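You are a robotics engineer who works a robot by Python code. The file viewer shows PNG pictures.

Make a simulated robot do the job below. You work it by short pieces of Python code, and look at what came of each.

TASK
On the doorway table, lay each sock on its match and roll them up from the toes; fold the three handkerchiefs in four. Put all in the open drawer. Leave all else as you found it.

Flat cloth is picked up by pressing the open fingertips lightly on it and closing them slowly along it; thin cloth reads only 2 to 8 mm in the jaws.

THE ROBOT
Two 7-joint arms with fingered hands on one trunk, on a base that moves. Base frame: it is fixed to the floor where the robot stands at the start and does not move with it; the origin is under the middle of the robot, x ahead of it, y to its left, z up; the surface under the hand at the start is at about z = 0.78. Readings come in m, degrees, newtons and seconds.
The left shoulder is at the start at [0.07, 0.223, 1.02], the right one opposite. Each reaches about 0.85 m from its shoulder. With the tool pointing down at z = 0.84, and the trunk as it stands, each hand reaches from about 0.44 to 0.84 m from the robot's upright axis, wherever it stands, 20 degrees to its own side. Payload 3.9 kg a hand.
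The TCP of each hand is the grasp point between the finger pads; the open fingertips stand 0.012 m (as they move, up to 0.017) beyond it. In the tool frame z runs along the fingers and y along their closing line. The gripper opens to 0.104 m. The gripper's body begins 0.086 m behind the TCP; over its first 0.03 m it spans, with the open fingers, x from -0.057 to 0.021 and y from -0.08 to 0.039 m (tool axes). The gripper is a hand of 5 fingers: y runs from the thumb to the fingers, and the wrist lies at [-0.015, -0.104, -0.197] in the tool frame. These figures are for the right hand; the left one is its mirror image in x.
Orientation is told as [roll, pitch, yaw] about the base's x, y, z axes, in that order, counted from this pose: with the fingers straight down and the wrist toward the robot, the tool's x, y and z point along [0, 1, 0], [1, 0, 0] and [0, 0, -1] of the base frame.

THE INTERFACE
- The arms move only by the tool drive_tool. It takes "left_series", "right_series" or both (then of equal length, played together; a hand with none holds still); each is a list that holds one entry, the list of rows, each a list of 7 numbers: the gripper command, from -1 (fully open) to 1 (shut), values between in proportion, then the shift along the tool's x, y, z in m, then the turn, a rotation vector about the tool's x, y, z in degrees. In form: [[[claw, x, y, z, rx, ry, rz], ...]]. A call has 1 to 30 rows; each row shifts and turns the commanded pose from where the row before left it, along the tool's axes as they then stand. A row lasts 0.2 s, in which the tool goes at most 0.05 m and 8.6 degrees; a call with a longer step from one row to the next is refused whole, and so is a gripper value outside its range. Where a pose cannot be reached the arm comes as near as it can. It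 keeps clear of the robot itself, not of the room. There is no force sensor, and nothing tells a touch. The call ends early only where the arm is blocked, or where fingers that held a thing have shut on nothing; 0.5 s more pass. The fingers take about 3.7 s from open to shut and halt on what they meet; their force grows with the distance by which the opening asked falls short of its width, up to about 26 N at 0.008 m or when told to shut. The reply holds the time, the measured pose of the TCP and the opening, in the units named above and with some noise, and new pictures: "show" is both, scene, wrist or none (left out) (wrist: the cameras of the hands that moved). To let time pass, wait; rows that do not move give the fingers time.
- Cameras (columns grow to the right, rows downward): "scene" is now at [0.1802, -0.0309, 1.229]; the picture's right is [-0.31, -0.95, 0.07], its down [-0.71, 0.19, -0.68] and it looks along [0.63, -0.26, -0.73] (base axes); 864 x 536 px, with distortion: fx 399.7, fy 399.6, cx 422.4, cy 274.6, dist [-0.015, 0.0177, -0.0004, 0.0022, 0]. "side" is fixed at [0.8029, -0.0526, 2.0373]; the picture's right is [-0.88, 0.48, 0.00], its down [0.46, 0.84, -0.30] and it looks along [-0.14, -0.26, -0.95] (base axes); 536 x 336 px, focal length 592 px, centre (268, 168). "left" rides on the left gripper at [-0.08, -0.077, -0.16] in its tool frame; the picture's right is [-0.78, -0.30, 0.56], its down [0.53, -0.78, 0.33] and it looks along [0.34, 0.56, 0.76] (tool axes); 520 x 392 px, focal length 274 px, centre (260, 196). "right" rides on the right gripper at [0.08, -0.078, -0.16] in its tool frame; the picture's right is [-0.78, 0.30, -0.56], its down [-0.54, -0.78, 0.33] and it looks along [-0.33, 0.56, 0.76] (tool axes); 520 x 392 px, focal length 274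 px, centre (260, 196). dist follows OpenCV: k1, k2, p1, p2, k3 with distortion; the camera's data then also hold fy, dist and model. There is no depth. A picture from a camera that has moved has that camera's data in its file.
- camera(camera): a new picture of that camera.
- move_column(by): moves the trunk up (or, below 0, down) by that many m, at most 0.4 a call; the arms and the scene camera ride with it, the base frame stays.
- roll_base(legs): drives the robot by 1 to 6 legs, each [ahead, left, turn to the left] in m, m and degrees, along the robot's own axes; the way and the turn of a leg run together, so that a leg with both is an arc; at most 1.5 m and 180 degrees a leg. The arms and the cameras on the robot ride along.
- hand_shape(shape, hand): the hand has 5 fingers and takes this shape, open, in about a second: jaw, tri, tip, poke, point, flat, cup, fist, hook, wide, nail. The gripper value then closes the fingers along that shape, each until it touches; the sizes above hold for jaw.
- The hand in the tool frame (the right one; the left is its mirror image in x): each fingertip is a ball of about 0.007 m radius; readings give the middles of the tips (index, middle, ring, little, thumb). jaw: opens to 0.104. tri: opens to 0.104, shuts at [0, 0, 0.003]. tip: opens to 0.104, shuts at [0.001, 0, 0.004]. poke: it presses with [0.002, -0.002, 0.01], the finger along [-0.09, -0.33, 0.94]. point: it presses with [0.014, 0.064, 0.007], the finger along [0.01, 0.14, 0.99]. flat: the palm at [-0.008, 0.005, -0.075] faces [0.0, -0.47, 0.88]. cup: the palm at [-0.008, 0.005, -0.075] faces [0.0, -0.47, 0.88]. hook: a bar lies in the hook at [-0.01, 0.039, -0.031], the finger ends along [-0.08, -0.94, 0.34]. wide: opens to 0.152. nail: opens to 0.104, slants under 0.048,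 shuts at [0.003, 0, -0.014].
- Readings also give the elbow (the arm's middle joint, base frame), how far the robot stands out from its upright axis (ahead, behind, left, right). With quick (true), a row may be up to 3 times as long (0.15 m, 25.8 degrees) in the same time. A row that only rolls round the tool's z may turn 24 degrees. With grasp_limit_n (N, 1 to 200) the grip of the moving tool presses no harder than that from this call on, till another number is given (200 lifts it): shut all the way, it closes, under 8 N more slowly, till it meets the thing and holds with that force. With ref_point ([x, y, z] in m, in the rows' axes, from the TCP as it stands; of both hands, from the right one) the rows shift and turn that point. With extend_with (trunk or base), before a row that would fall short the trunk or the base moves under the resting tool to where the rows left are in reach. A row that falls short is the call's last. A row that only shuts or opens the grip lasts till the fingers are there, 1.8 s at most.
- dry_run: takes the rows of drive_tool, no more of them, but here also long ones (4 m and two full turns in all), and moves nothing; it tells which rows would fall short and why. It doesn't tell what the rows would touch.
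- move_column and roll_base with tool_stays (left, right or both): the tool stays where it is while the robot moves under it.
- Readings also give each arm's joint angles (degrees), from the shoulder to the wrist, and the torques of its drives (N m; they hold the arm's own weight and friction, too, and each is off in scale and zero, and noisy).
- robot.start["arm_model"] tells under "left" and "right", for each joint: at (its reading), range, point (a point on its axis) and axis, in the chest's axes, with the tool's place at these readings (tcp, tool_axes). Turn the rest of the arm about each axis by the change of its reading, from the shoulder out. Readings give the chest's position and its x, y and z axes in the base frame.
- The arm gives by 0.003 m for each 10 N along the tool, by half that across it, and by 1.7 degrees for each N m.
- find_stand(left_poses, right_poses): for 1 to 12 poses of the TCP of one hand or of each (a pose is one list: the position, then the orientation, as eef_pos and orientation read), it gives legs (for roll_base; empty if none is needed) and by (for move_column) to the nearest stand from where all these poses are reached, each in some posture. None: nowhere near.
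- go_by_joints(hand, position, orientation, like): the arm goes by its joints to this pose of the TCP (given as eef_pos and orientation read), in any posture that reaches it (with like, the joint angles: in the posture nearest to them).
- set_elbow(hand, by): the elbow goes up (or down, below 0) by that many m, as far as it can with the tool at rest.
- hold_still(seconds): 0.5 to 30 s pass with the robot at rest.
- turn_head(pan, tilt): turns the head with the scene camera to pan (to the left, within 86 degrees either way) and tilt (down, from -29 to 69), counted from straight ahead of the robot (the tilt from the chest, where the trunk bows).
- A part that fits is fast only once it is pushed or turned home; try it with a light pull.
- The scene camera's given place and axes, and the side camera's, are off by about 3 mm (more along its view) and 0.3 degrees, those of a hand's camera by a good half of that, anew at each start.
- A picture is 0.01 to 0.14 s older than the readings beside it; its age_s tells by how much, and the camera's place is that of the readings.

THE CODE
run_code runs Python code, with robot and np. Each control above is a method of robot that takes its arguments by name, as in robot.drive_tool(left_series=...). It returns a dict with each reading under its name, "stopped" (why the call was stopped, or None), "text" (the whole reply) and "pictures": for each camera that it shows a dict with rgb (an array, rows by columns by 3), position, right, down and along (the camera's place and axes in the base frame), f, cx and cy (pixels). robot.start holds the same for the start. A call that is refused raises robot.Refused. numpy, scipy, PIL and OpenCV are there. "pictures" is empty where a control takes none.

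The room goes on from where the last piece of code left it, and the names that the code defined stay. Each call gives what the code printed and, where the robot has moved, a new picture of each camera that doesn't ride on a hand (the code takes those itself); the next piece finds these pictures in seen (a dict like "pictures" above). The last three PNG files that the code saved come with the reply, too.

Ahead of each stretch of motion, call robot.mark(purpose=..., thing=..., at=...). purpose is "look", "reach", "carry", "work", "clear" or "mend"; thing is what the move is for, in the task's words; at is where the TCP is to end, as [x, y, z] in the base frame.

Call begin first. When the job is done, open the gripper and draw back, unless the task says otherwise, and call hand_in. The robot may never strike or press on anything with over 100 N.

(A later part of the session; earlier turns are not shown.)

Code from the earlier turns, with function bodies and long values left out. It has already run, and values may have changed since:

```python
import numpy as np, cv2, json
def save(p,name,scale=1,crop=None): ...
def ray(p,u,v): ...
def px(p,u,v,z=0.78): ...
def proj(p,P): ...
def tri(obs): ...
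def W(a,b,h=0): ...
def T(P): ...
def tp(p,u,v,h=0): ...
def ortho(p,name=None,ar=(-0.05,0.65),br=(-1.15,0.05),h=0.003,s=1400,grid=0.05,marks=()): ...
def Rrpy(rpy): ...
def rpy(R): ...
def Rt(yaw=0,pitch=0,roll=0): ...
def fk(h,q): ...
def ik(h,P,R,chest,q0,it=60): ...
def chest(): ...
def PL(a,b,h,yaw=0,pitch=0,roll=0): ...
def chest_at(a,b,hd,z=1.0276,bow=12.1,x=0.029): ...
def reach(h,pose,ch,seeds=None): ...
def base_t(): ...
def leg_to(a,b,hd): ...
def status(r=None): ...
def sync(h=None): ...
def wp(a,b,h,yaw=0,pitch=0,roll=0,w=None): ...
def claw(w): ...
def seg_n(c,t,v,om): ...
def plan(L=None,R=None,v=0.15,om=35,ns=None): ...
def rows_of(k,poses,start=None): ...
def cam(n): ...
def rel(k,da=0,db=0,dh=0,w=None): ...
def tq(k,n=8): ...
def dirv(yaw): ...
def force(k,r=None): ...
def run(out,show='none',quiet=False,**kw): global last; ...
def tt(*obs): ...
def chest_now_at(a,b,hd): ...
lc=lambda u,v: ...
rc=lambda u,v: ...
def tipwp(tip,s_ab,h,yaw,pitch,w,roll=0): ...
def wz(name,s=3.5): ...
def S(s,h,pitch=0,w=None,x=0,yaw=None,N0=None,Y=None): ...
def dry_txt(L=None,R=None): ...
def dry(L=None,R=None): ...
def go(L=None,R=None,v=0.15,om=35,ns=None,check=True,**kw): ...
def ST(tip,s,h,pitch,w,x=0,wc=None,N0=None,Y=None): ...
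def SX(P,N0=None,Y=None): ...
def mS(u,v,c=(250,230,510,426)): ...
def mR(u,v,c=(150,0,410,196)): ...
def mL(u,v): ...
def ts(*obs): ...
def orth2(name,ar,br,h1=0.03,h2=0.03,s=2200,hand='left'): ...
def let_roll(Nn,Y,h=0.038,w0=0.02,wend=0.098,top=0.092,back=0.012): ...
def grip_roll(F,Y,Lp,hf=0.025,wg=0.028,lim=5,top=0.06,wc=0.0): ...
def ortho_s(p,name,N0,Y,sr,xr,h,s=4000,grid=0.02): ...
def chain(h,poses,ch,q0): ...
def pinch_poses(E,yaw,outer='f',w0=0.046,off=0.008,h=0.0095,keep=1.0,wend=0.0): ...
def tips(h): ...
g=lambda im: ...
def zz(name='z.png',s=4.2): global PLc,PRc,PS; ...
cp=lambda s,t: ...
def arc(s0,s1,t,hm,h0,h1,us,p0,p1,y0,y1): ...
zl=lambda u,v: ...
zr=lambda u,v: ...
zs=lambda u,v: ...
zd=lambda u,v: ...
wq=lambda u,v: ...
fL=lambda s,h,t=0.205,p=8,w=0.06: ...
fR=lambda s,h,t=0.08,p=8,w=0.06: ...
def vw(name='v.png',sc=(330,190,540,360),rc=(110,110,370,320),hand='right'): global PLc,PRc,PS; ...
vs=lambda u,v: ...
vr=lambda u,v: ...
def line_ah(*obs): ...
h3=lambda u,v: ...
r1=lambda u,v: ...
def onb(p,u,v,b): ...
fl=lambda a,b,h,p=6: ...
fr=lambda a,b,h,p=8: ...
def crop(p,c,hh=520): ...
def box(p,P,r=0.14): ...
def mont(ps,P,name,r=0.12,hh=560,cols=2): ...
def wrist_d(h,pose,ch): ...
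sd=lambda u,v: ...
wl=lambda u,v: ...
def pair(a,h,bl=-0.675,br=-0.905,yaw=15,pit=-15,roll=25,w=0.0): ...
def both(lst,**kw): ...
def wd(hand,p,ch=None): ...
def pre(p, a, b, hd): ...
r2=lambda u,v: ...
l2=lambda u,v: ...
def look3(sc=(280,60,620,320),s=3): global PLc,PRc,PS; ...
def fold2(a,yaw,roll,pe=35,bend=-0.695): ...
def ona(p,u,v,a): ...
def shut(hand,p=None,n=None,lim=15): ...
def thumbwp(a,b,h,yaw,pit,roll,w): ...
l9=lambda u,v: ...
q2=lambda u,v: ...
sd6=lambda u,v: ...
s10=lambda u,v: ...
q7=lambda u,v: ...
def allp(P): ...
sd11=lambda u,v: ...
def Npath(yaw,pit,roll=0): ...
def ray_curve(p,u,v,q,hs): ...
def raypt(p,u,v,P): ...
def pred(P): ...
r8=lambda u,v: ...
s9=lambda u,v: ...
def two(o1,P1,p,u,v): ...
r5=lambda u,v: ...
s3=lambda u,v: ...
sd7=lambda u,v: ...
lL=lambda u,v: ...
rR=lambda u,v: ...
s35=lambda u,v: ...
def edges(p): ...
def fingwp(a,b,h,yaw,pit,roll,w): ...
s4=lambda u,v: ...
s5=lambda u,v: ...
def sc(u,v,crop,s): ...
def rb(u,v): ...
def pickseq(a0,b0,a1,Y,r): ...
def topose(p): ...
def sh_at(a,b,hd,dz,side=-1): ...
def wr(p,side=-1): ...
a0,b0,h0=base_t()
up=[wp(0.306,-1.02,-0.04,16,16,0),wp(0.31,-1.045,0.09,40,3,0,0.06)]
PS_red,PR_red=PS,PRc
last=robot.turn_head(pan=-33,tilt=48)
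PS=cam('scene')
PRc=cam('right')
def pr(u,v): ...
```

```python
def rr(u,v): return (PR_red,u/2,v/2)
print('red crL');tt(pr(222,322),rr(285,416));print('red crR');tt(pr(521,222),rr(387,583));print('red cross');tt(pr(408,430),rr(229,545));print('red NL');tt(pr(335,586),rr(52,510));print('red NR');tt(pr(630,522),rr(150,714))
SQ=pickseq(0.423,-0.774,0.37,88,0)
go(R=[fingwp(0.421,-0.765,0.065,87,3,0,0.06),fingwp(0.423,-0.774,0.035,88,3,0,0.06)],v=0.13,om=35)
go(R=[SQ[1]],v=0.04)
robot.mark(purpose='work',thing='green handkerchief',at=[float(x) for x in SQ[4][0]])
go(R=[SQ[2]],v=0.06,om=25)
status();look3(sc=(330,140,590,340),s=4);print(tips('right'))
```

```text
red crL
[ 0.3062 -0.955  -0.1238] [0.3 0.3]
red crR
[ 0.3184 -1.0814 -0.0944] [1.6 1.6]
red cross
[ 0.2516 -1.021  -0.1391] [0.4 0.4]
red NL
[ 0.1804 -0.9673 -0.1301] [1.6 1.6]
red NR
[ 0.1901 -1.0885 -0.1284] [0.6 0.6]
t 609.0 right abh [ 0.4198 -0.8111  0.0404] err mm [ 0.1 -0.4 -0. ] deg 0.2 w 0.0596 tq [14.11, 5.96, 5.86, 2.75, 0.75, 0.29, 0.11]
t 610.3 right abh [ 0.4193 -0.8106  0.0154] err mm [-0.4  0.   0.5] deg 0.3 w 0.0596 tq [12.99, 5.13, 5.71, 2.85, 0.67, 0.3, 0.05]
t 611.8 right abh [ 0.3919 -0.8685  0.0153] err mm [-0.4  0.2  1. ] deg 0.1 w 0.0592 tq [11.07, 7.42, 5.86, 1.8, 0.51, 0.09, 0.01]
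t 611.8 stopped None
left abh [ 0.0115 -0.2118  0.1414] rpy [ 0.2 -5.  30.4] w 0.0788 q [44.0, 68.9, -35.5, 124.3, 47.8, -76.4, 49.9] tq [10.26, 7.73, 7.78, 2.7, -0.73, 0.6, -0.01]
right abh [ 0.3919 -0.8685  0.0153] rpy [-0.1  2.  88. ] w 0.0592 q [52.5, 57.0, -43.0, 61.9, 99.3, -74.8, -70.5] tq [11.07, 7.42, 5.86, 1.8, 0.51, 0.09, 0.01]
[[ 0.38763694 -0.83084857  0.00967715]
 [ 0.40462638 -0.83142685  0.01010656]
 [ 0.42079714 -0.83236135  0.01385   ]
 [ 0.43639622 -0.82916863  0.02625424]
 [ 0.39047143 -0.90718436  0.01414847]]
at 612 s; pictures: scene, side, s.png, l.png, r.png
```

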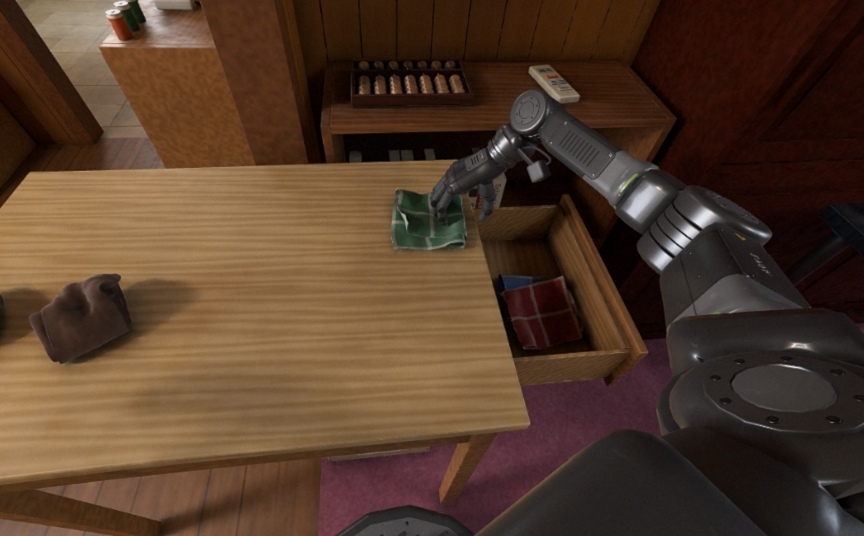

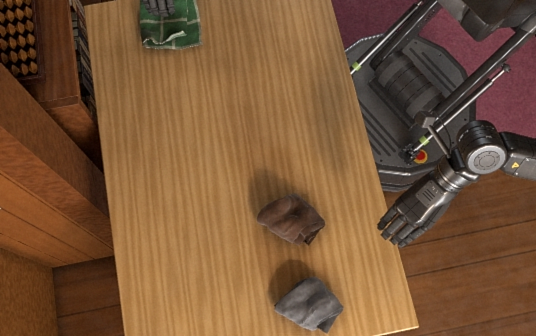

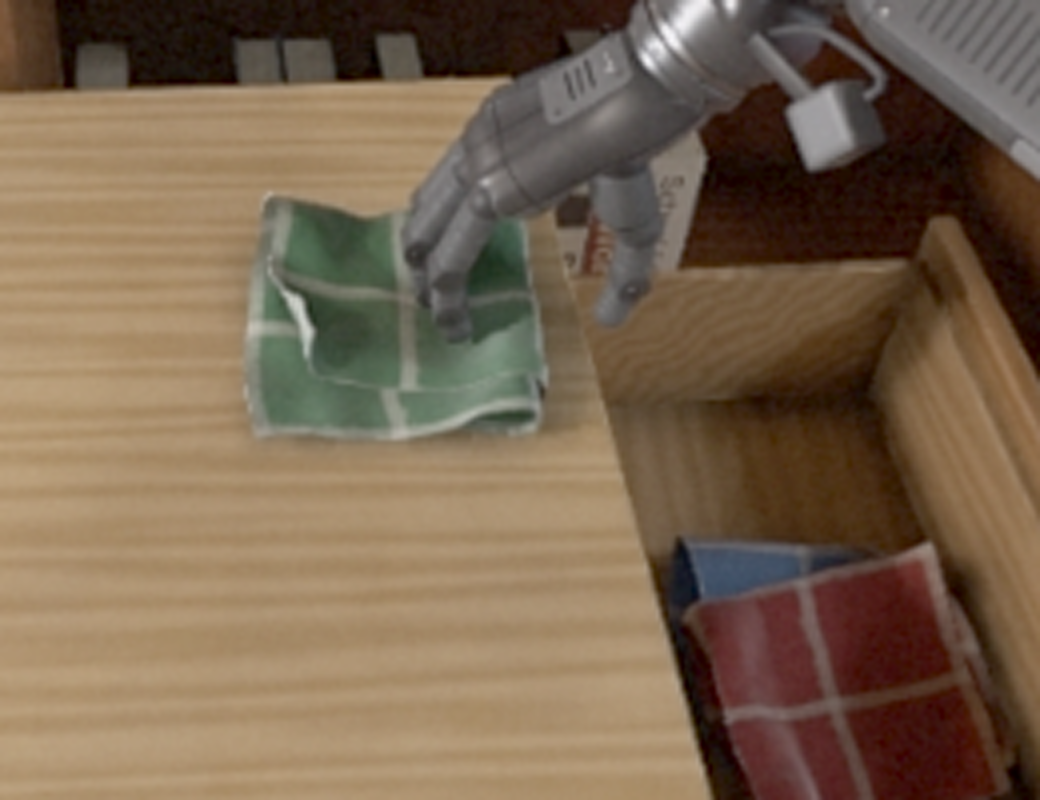

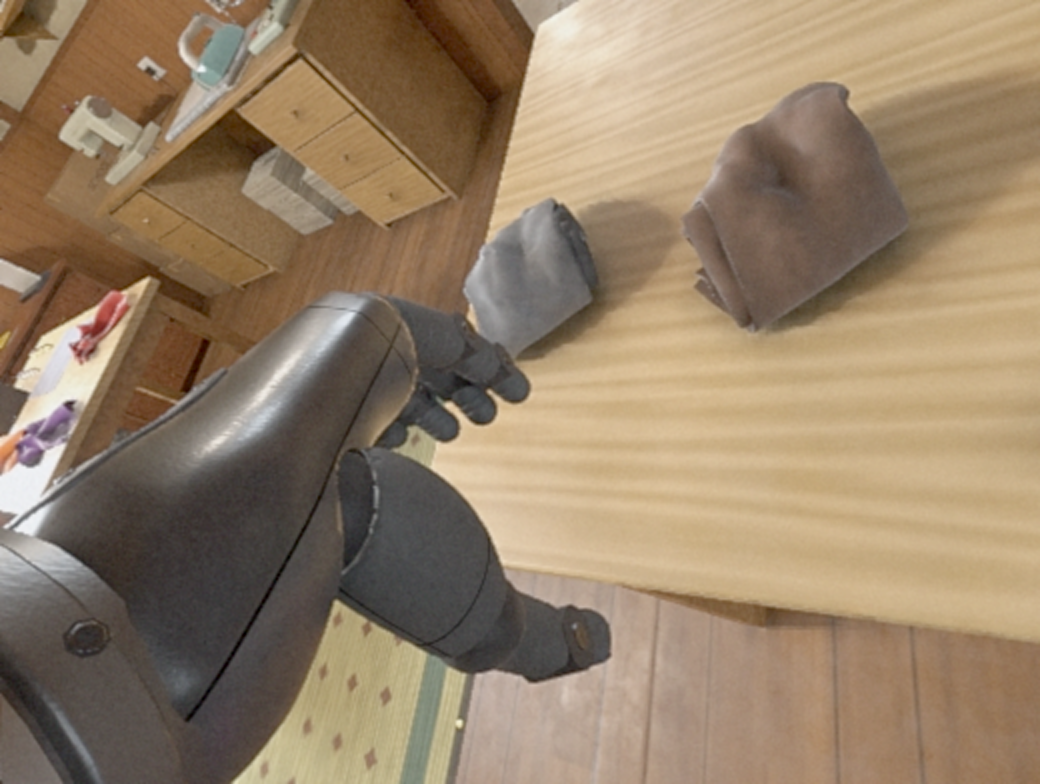

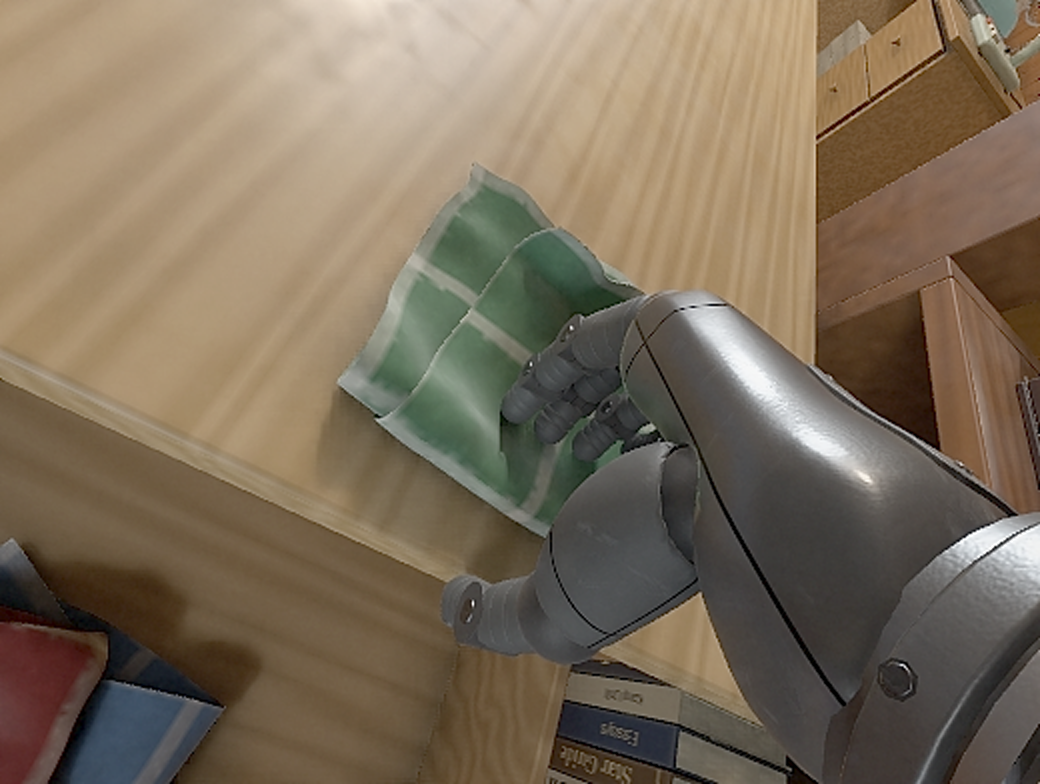

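```python
e=[tp(PRc,5/2,349/2,0),tp(PRc,440/2,575/2,0)];print(e)
de=float(np.clip(np.mean([x[1] for x in e])+0.893,-0.006,0.006));print(de)
SQ[3]=fingwp(0.382,-0.86+de,0.0098,88,-20,0,0.06);SQ[4]=fingwp(0.37,-0.886+de,0.010,88,-43,0,0.06)
SQ[5]=fingwp(0.37,-0.891+de,0.0098,88,-45,0,0.02);SQ[6]=fingwp(0.37,-0.899+de,0.014,88,-45,0,0.0)
go(R=[SQ[3],SQ[4]],v=0.07,om=25)
status();look3(sc=(360,140,620,340),s=4);print(tips('right'))
```

```text
[array([ 0.2501, -0.8939,  0.    ]), array([ 0.3858, -0.8996,  0.    ])]
-0.00374999999999992
t 615.1 right abh [ 0.3648 -0.9185 -0.0112] err mm [-2.2  0.6  1.5] deg 0.4 w 0.0592 tq [11.51, 7.74, 1.2, 3.69, 1.13, -0.54, 0.11]
t 615.1 stopped None
left abh [ 0.012  -0.2116  0.1414] rpy [ 0.2 -5.  30.4] w 0.0788 q [43.9, 68.8, -35.5, 124.2, 47.7, -76.3, 49.9] tq [9.68, 7.37, 7.57, 2.38, -0.74, 0.71, -0.01]
right abh [ 0.3648 -0.9185 -0.0112] rpy [ -0.5 -43.2  88.2] w 0.0592 q [53.7, 44.3, -10.9, 1.9, 112.1, -104.9, -121.2] tq [11.51, 7.74, 1.2, 3.69, 1.13, -0.54, 0.11]
[[ 0.36018443 -0.8878995   0.01143736]
 [ 0.37535748 -0.8889777   0.01105487]
 [ 0.39322519 -0.89230886  0.01429494]
 [ 0.40841181 -0.89903271  0.02576431]
 [ 0.363879   -0.94492899 -0.03944651]]
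at 615 s; pictures: scene, side, s.png, l.png, r.png
```

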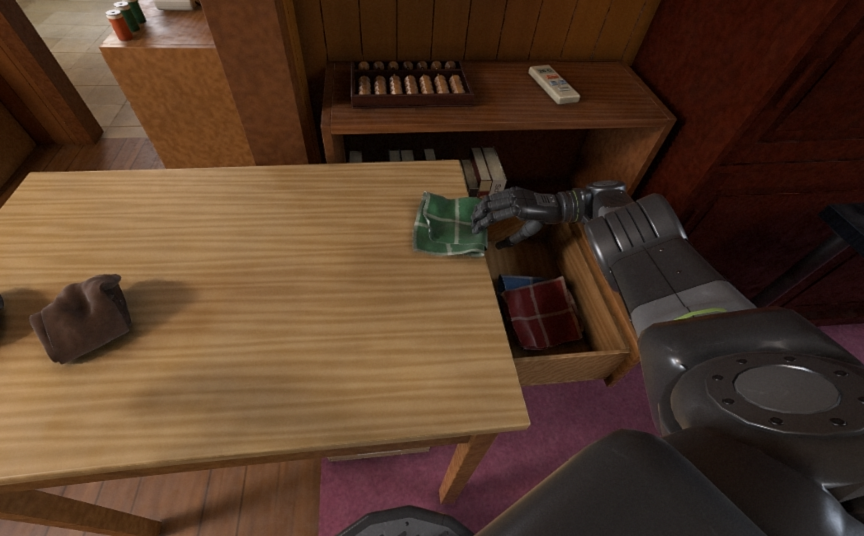

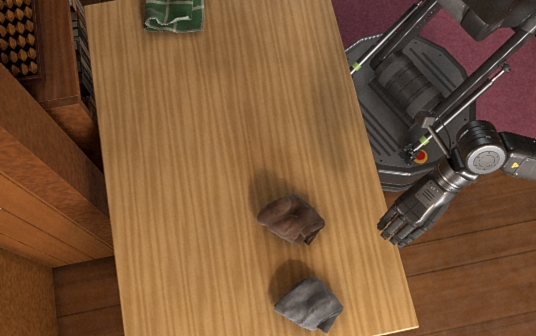

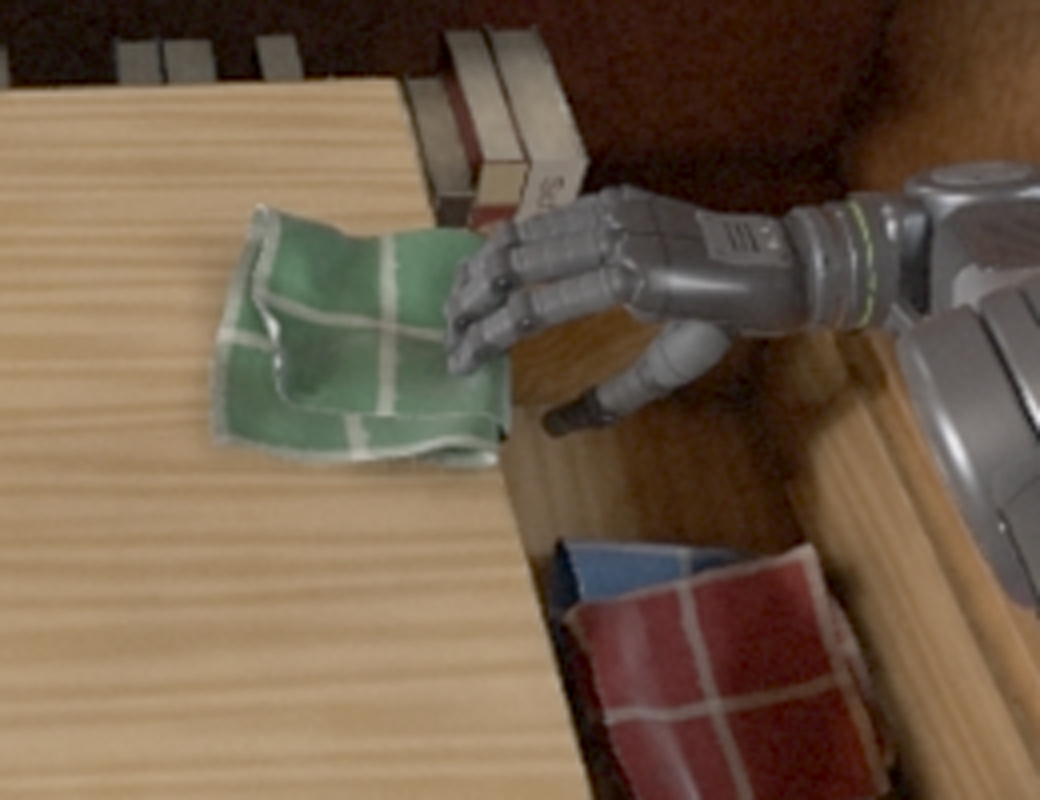

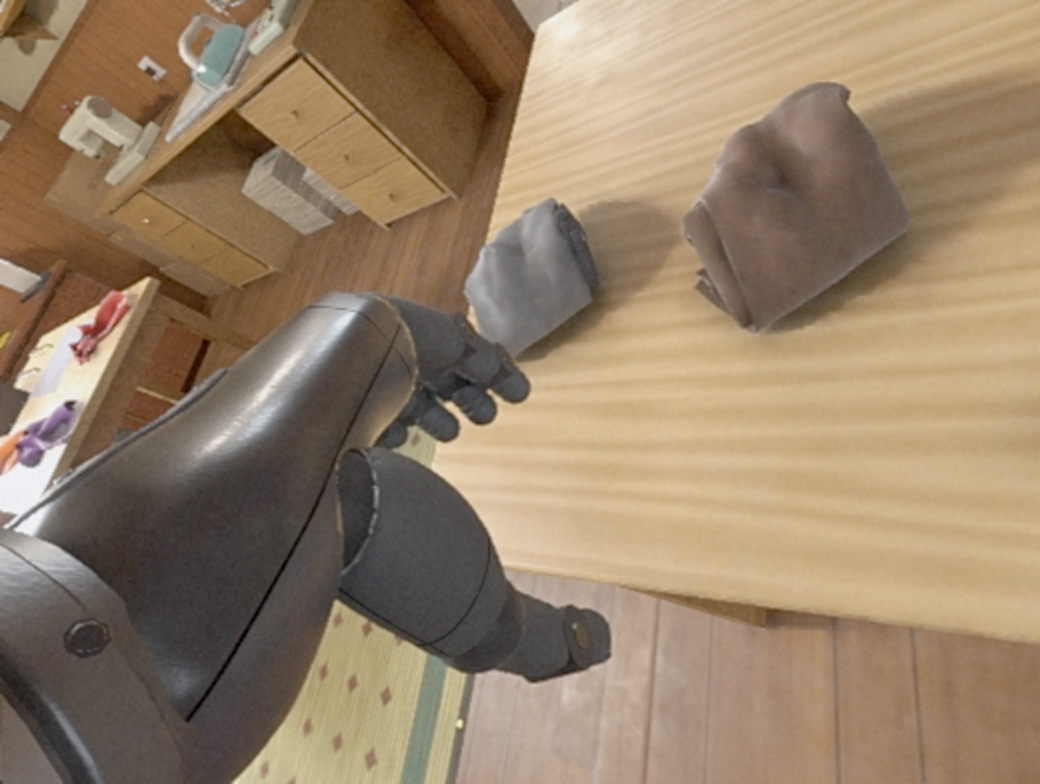

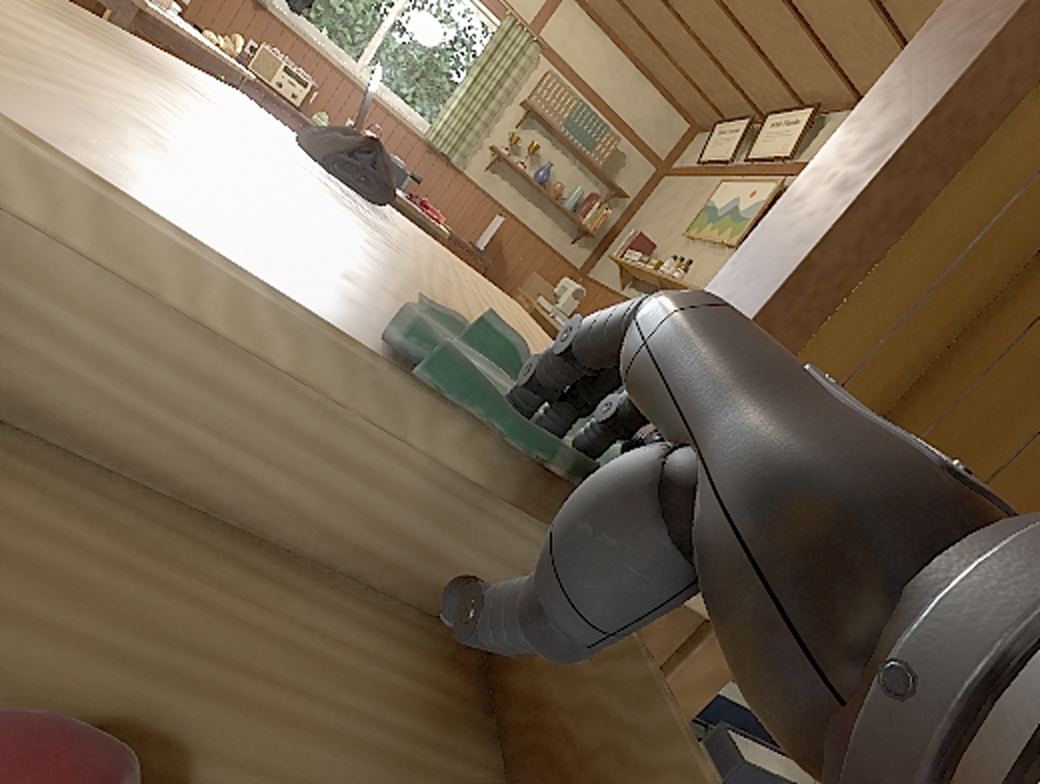

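```python
cr=(360,140,620,340)
print('outer hem at apex');tt(sc(506,425,cr,4),r2(415,372))
print('apex',tp(PS,360+509/4,140+375/4,0.012),tp(PS,360+512/4,140+350/4,0.012),'cross',tp(PS,360+387/4,140+326/4,0.01))
print('edge',tp(PRc,0,117/2,0),tp(PRc,380/2,355/2,0))
save(g(PRc['rgb']),'r.png',7,(170,130,320,270))
for b in (-0.897,-0.91,-0.92,-0.93):
    print(b,[np.round((proj(PRc,W(0.368,b,h))-[170,130])*7) for h in (0,0.01,0.02)])
```

```text
outer hem at apex
[ 0.3201 -0.9008  0.0061] [3.8 3.8]
apex [ 0.3516 -0.9078  0.012 ] [ 0.3679 -0.9128  0.012 ] cross [ 0.3905 -0.8556  0.01  ]
edge [ 0.1901 -0.8984  0.    ] [ 0.3054 -0.8937  0.    ]
-0.897 [array([629., 655.]), array([685., 586.]), array([742., 516.])]
-0.91 [array([653., 712.]), array([713., 639.]), array([774., 565.])]
-0.92 [array([674., 760.]), array([737., 684.]), array([801., 607.])]
-0.93 [array([697., 814.]), array([764., 734.]), array([831., 653.])]
at 615 s; pictures: r.png
```

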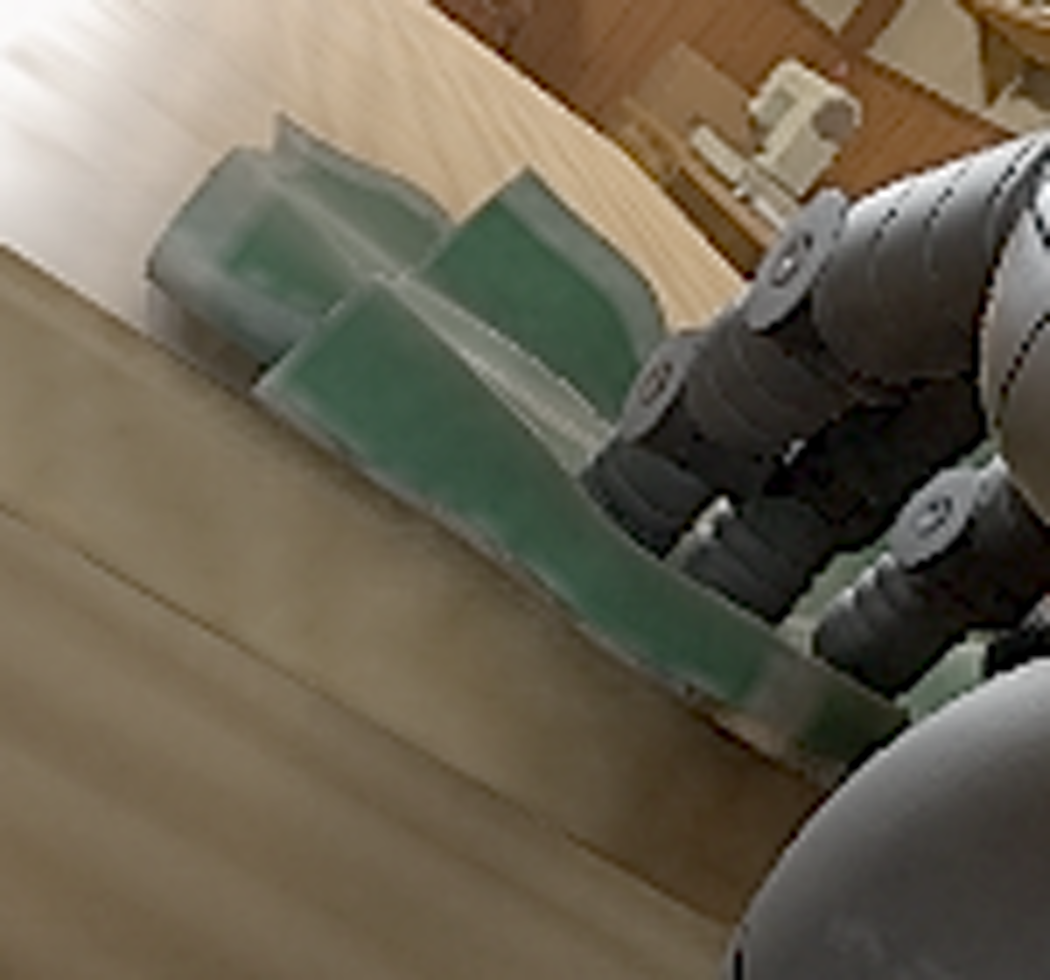

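```python
robot.mark(purpose='mend',thing='green handkerchief',at=[float(x) for x in fingwp(0.353,-0.89,0.0093,88,-43,0,0.06)[0]])
Rr=[fingwp(0.365,-0.884,0.021,88,-43,0,0.06),fingwp(0.362,-0.872,0.019,88,-43,0,0.06),fingwp(0.362,-0.872,0.0093,88,-43,0,0.06),fingwp(0.353,-0.89,0.0093,88,-43,0,0.06)]
go(R=Rr,v=0.04,om=25)
status();look3(sc=(360,140,620,340),s=4);print(tips('right'))
save(g(PRc['rgb']),'r.png',7,(170,130,320,270))
```

```text
t 618.0 right abh [ 0.3502 -0.9192 -0.0135] err mm [ 0.3  0.1 -0.1] deg 0.4 w 0.0592 tq [9.52, 10.73, 2.76, 3.45, 0.99, -0.3, 0.0]
t 618.0 stopped None
left abh [ 0.0116 -0.212   0.1416] rpy [ 0.2 -5.  30.4] w 0.0788 q [44.0, 68.9, -35.5, 124.3, 47.8, -76.4, 49.9] tq [10.03, 7.68, 7.79, 2.66, -0.76, 0.63, -0.01]
right abh [ 0.3502 -0.9192 -0.0135] rpy [ -0.4 -43.1  88.1] w 0.0592 q [34.2, 46.6, -2.5, 28.8, 119.8, -98.4, -109.5] tq [9.52, 10.73, 2.76, 3.45, 0.99, -0.3, 0.0]
[[ 0.34567137 -0.88856965  0.00909125]
 [ 0.36222286 -0.89010544  0.00955969]
 [ 0.37871347 -0.8929924   0.01191245]
 [ 0.39391162 -0.8997051   0.02337307]
 [ 0.34926689 -0.94568774 -0.04170024]]
at 618 s; pictures: scene, side, s.png, l.png, r.png
```

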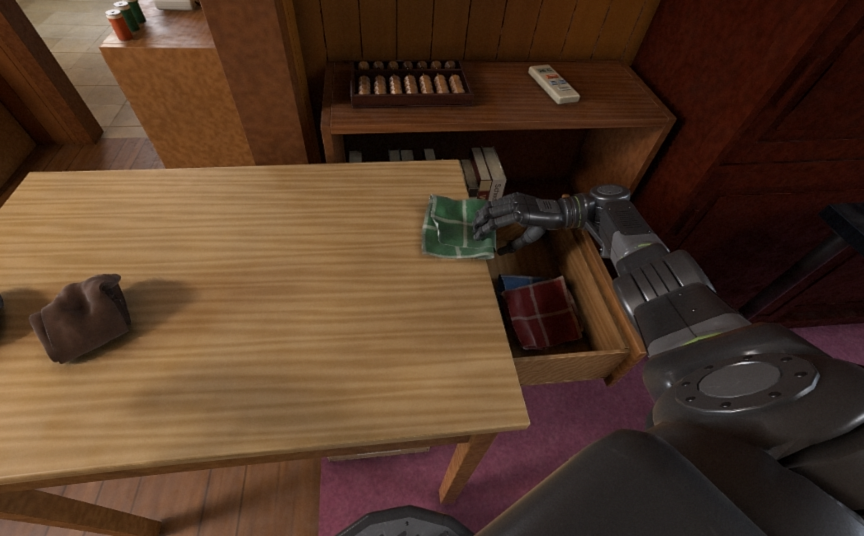

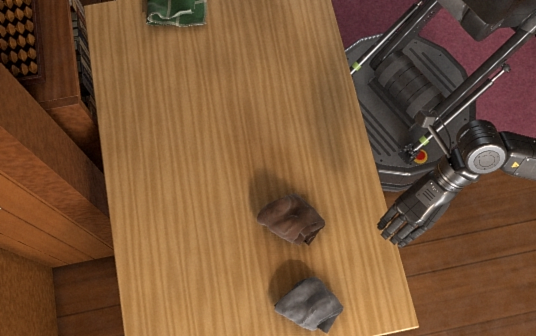

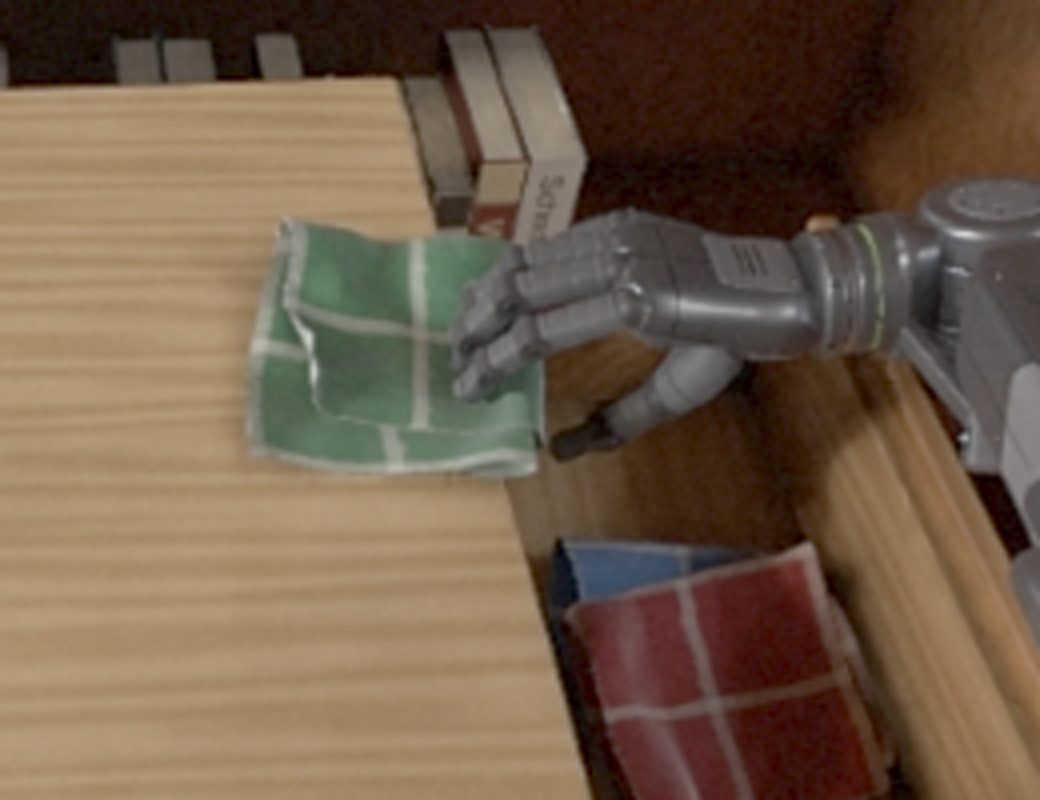

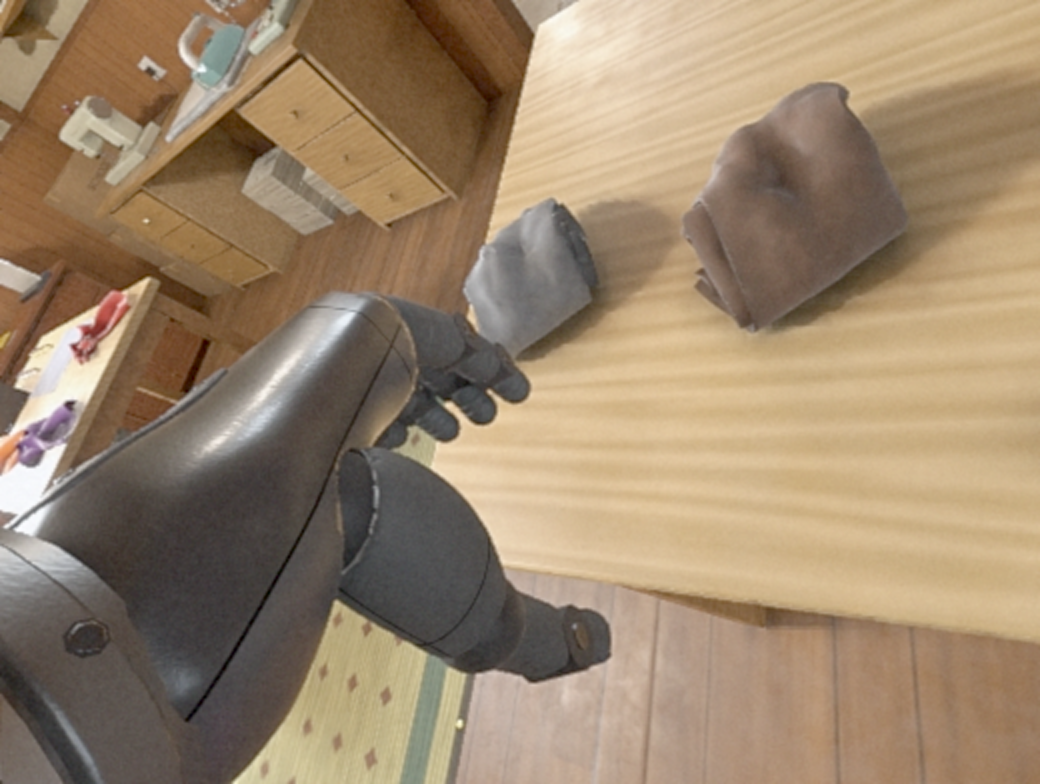

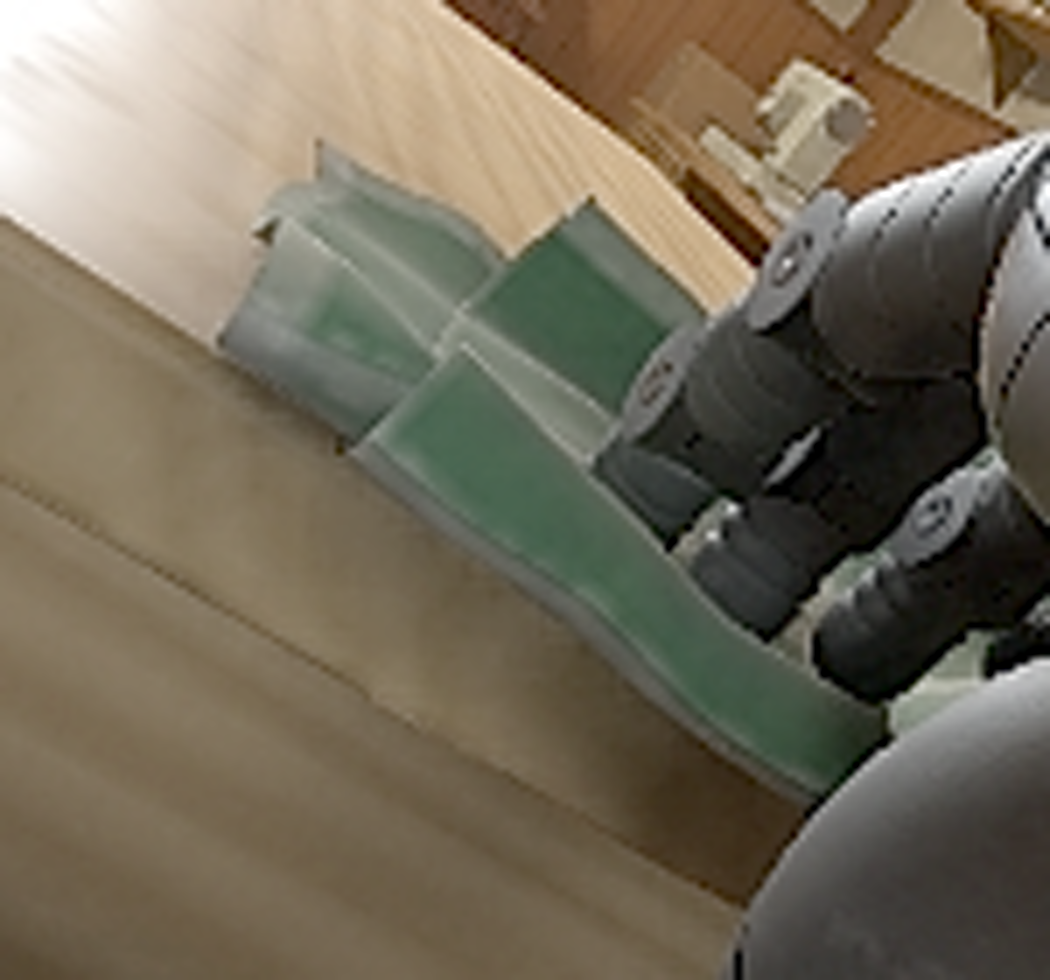

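```python
S5=fingwp(0.351,-0.895,0.0095,88,-45,0,0.02);S6=fingwp(0.349,-0.903,0.014,88,-45,0,0.0)
robot.mark(purpose='reach',thing='green handkerchief',at=[float(x) for x in S6[0]])
go(R=[S5],ns=[9],grasp_limit_n=20)
shut('right',S6,n=5,lim=20)
status();look3(sc=(360,140,620,340),s=4);print(tips('right'))
```

```text
t 620.4 right abh [ 3.483e-01 -9.094e-01 -1.000e-04] err mm [-0.2  0.1 -0.1] deg 0.3 w 0.0208 tq [8.89, 11.02, 3.14, 3.59, 1.18, -0.29, 0.05]
t 621.8 right abh [ 0.347  -0.9101  0.0117] err mm [0.3 0.3 0.2] deg 0.3 w 0.0056 tq [8.92, 11.51, 3.71, 3.07, 0.96, -0.24, -0.02]
t 621.8 stopped None
left abh [ 0.0113 -0.2119  0.1416] rpy [ 0.2 -5.  30.4] w 0.0788 q [44.0, 68.8, -35.5, 124.2, 47.8, -76.3, 49.9] tq [10.01, 7.89, 7.86, 2.64, -0.73, 0.64, -0.02]
right abh [ 0.347  -0.9101  0.0117] rpy [ -0.4 -45.1  88.3] w 0.0056 q [29.0, 48.3, -1.7, 38.8, 125.8, -95.3, -104.1] tq [8.92, 11.51, 3.71, 3.07, 0.96, -0.24, -0.02]
[[ 0.34208936 -0.90169802  0.01607279]
 [ 0.35711728 -0.90129678  0.01508768]
 [ 0.37487279 -0.90566292  0.01594711]
 [ 0.3878343  -0.91426565  0.02582701]
 [ 0.34731864 -0.91382007  0.00681641]]
at 622 s; pictures: scene, side, s.png, l.png, r.png
```

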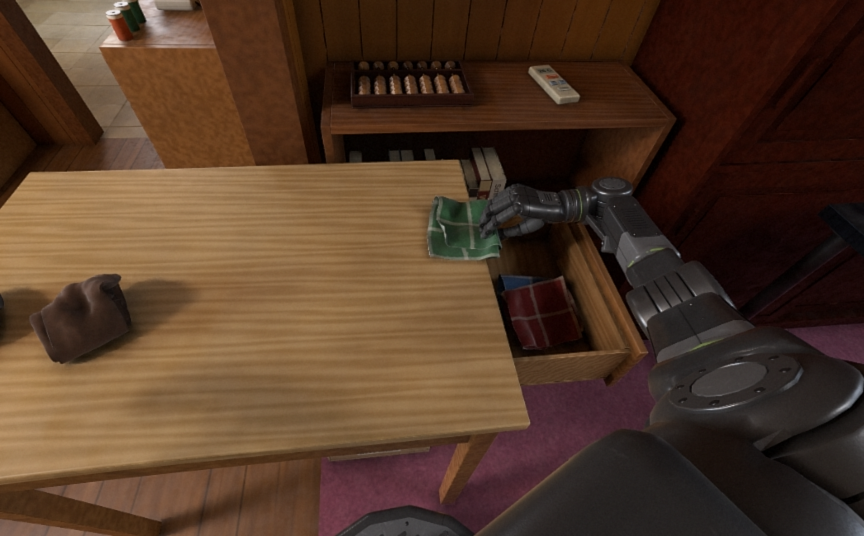

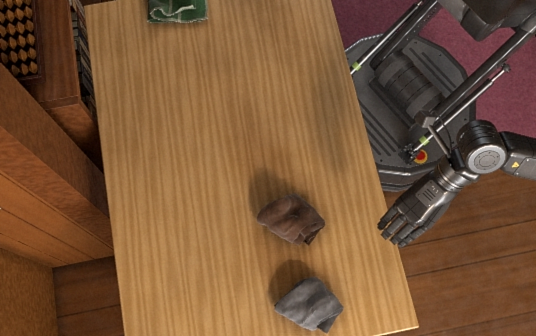

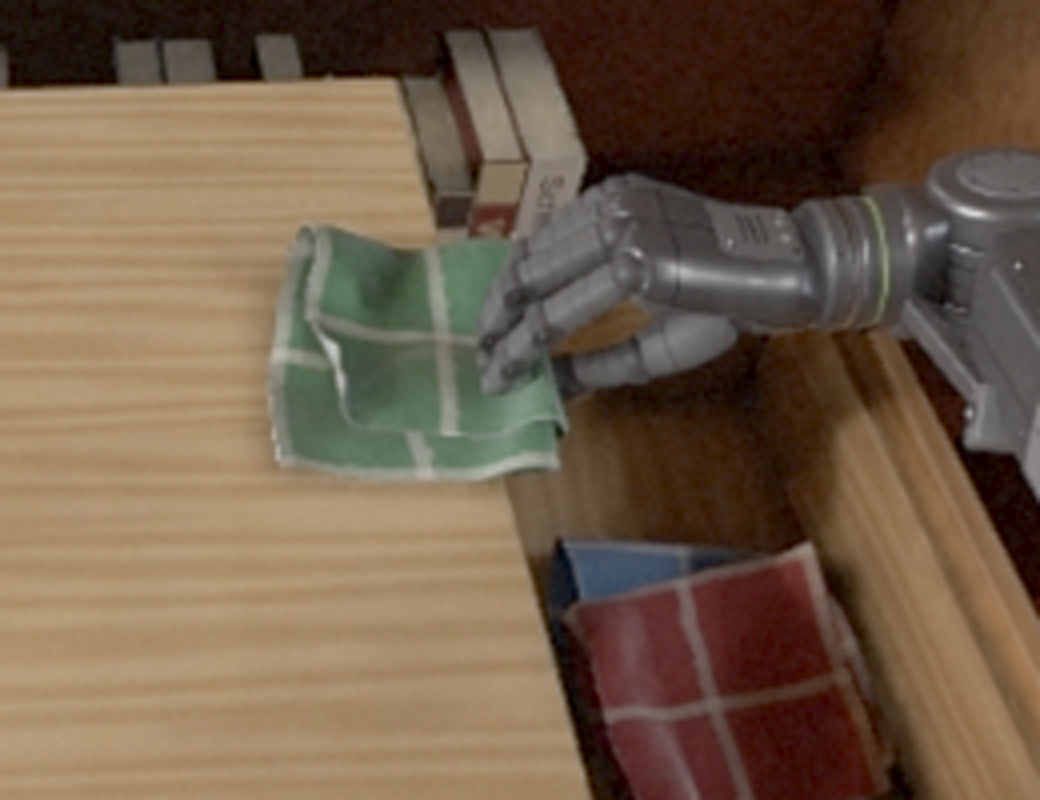

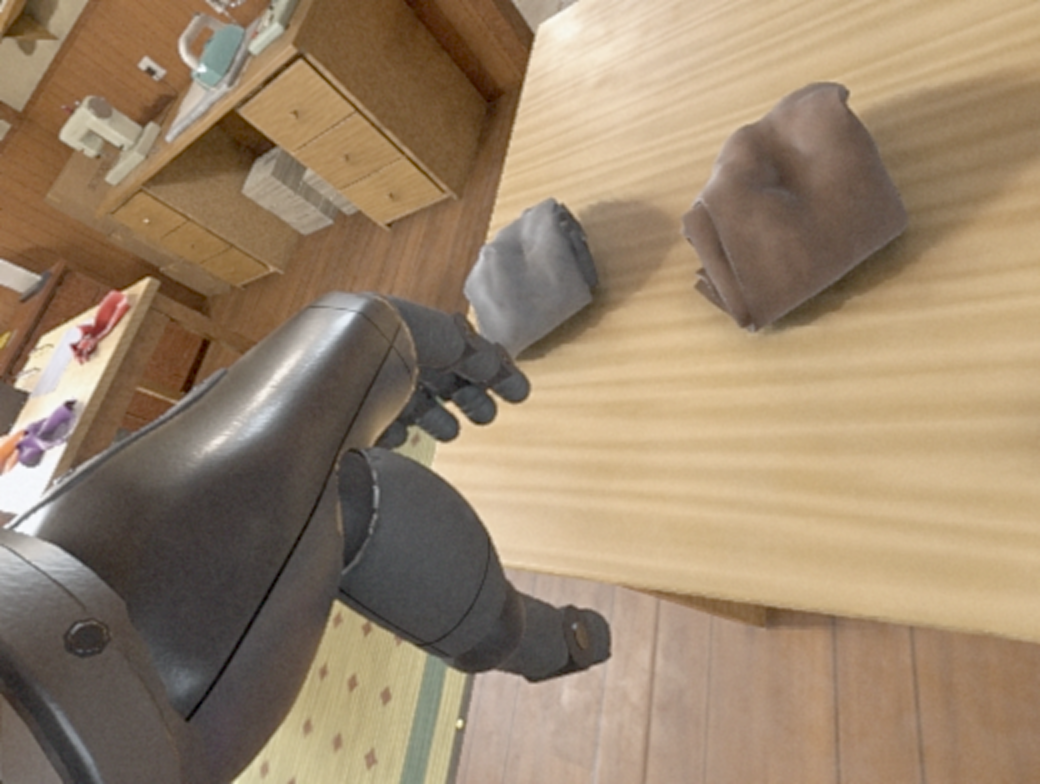

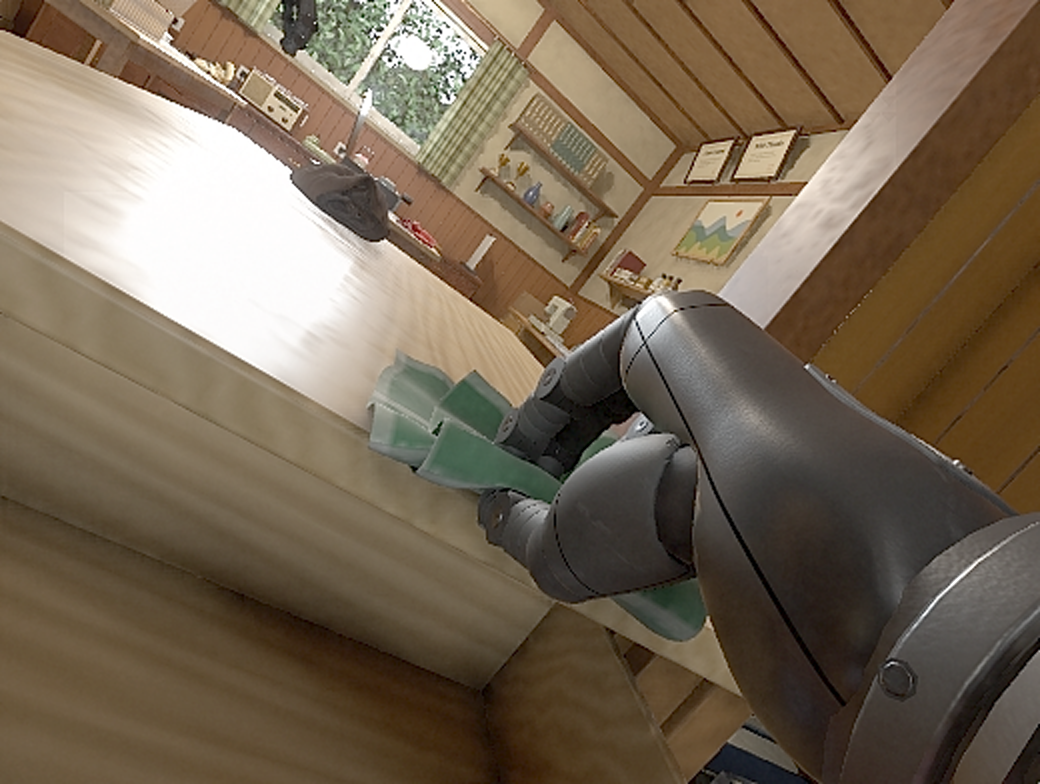

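```python
robot.mark(purpose='carry',thing='green handkerchief',at=[float(x) for x in W(0.375,-1.01,-0.125)])
go(R=[wp(0.345,-0.958,0.055,82,-32,0),wp(0.35,-1.0,0.07,62,-18,0),wp(0.365,-1.012,0.055,36,-10,0),wp(0.385,-1.012,0.02,14,-10,0)],v=0.09,om=25)
status();look3(sc=(430,130,690,380),s=4);print(T(last['right_elbow']))
```

```text
t 626.4 right abh [ 0.3851 -1.0122  0.0193] err mm [ 0.1 -0.2 -0.7] deg 0.2 w 0.0056 tq [5.54, 12.07, 8.2, 1.06, -0.16, 0.68, 0.06]
t 626.4 stopped None
left abh [ 0.0113 -0.2124  0.1419] rpy [ 0.3 -5.  30.4] w 0.0788 q [44.1, 68.9, -35.4, 124.3, 47.9, -76.4, 49.9] tq [10.0, 7.7, 7.73, 2.56, -0.72, 0.66, -0.01]
right abh [ 0.3851 -1.0122  0.0193] rpy [ 0.1 -9.9 14.1] w 0.0056 q [-25.5, 80.0, 11.3, 95.5, 54.3, -28.6, 33.1] tq [5.54, 12.07, 8.2, 1.06, -0.16, 0.68, 0.06]
[-0.00277758 -1.18571368  0.293     ]
at 626 s; pictures: scene, side, s.png, l.png, r.png
```

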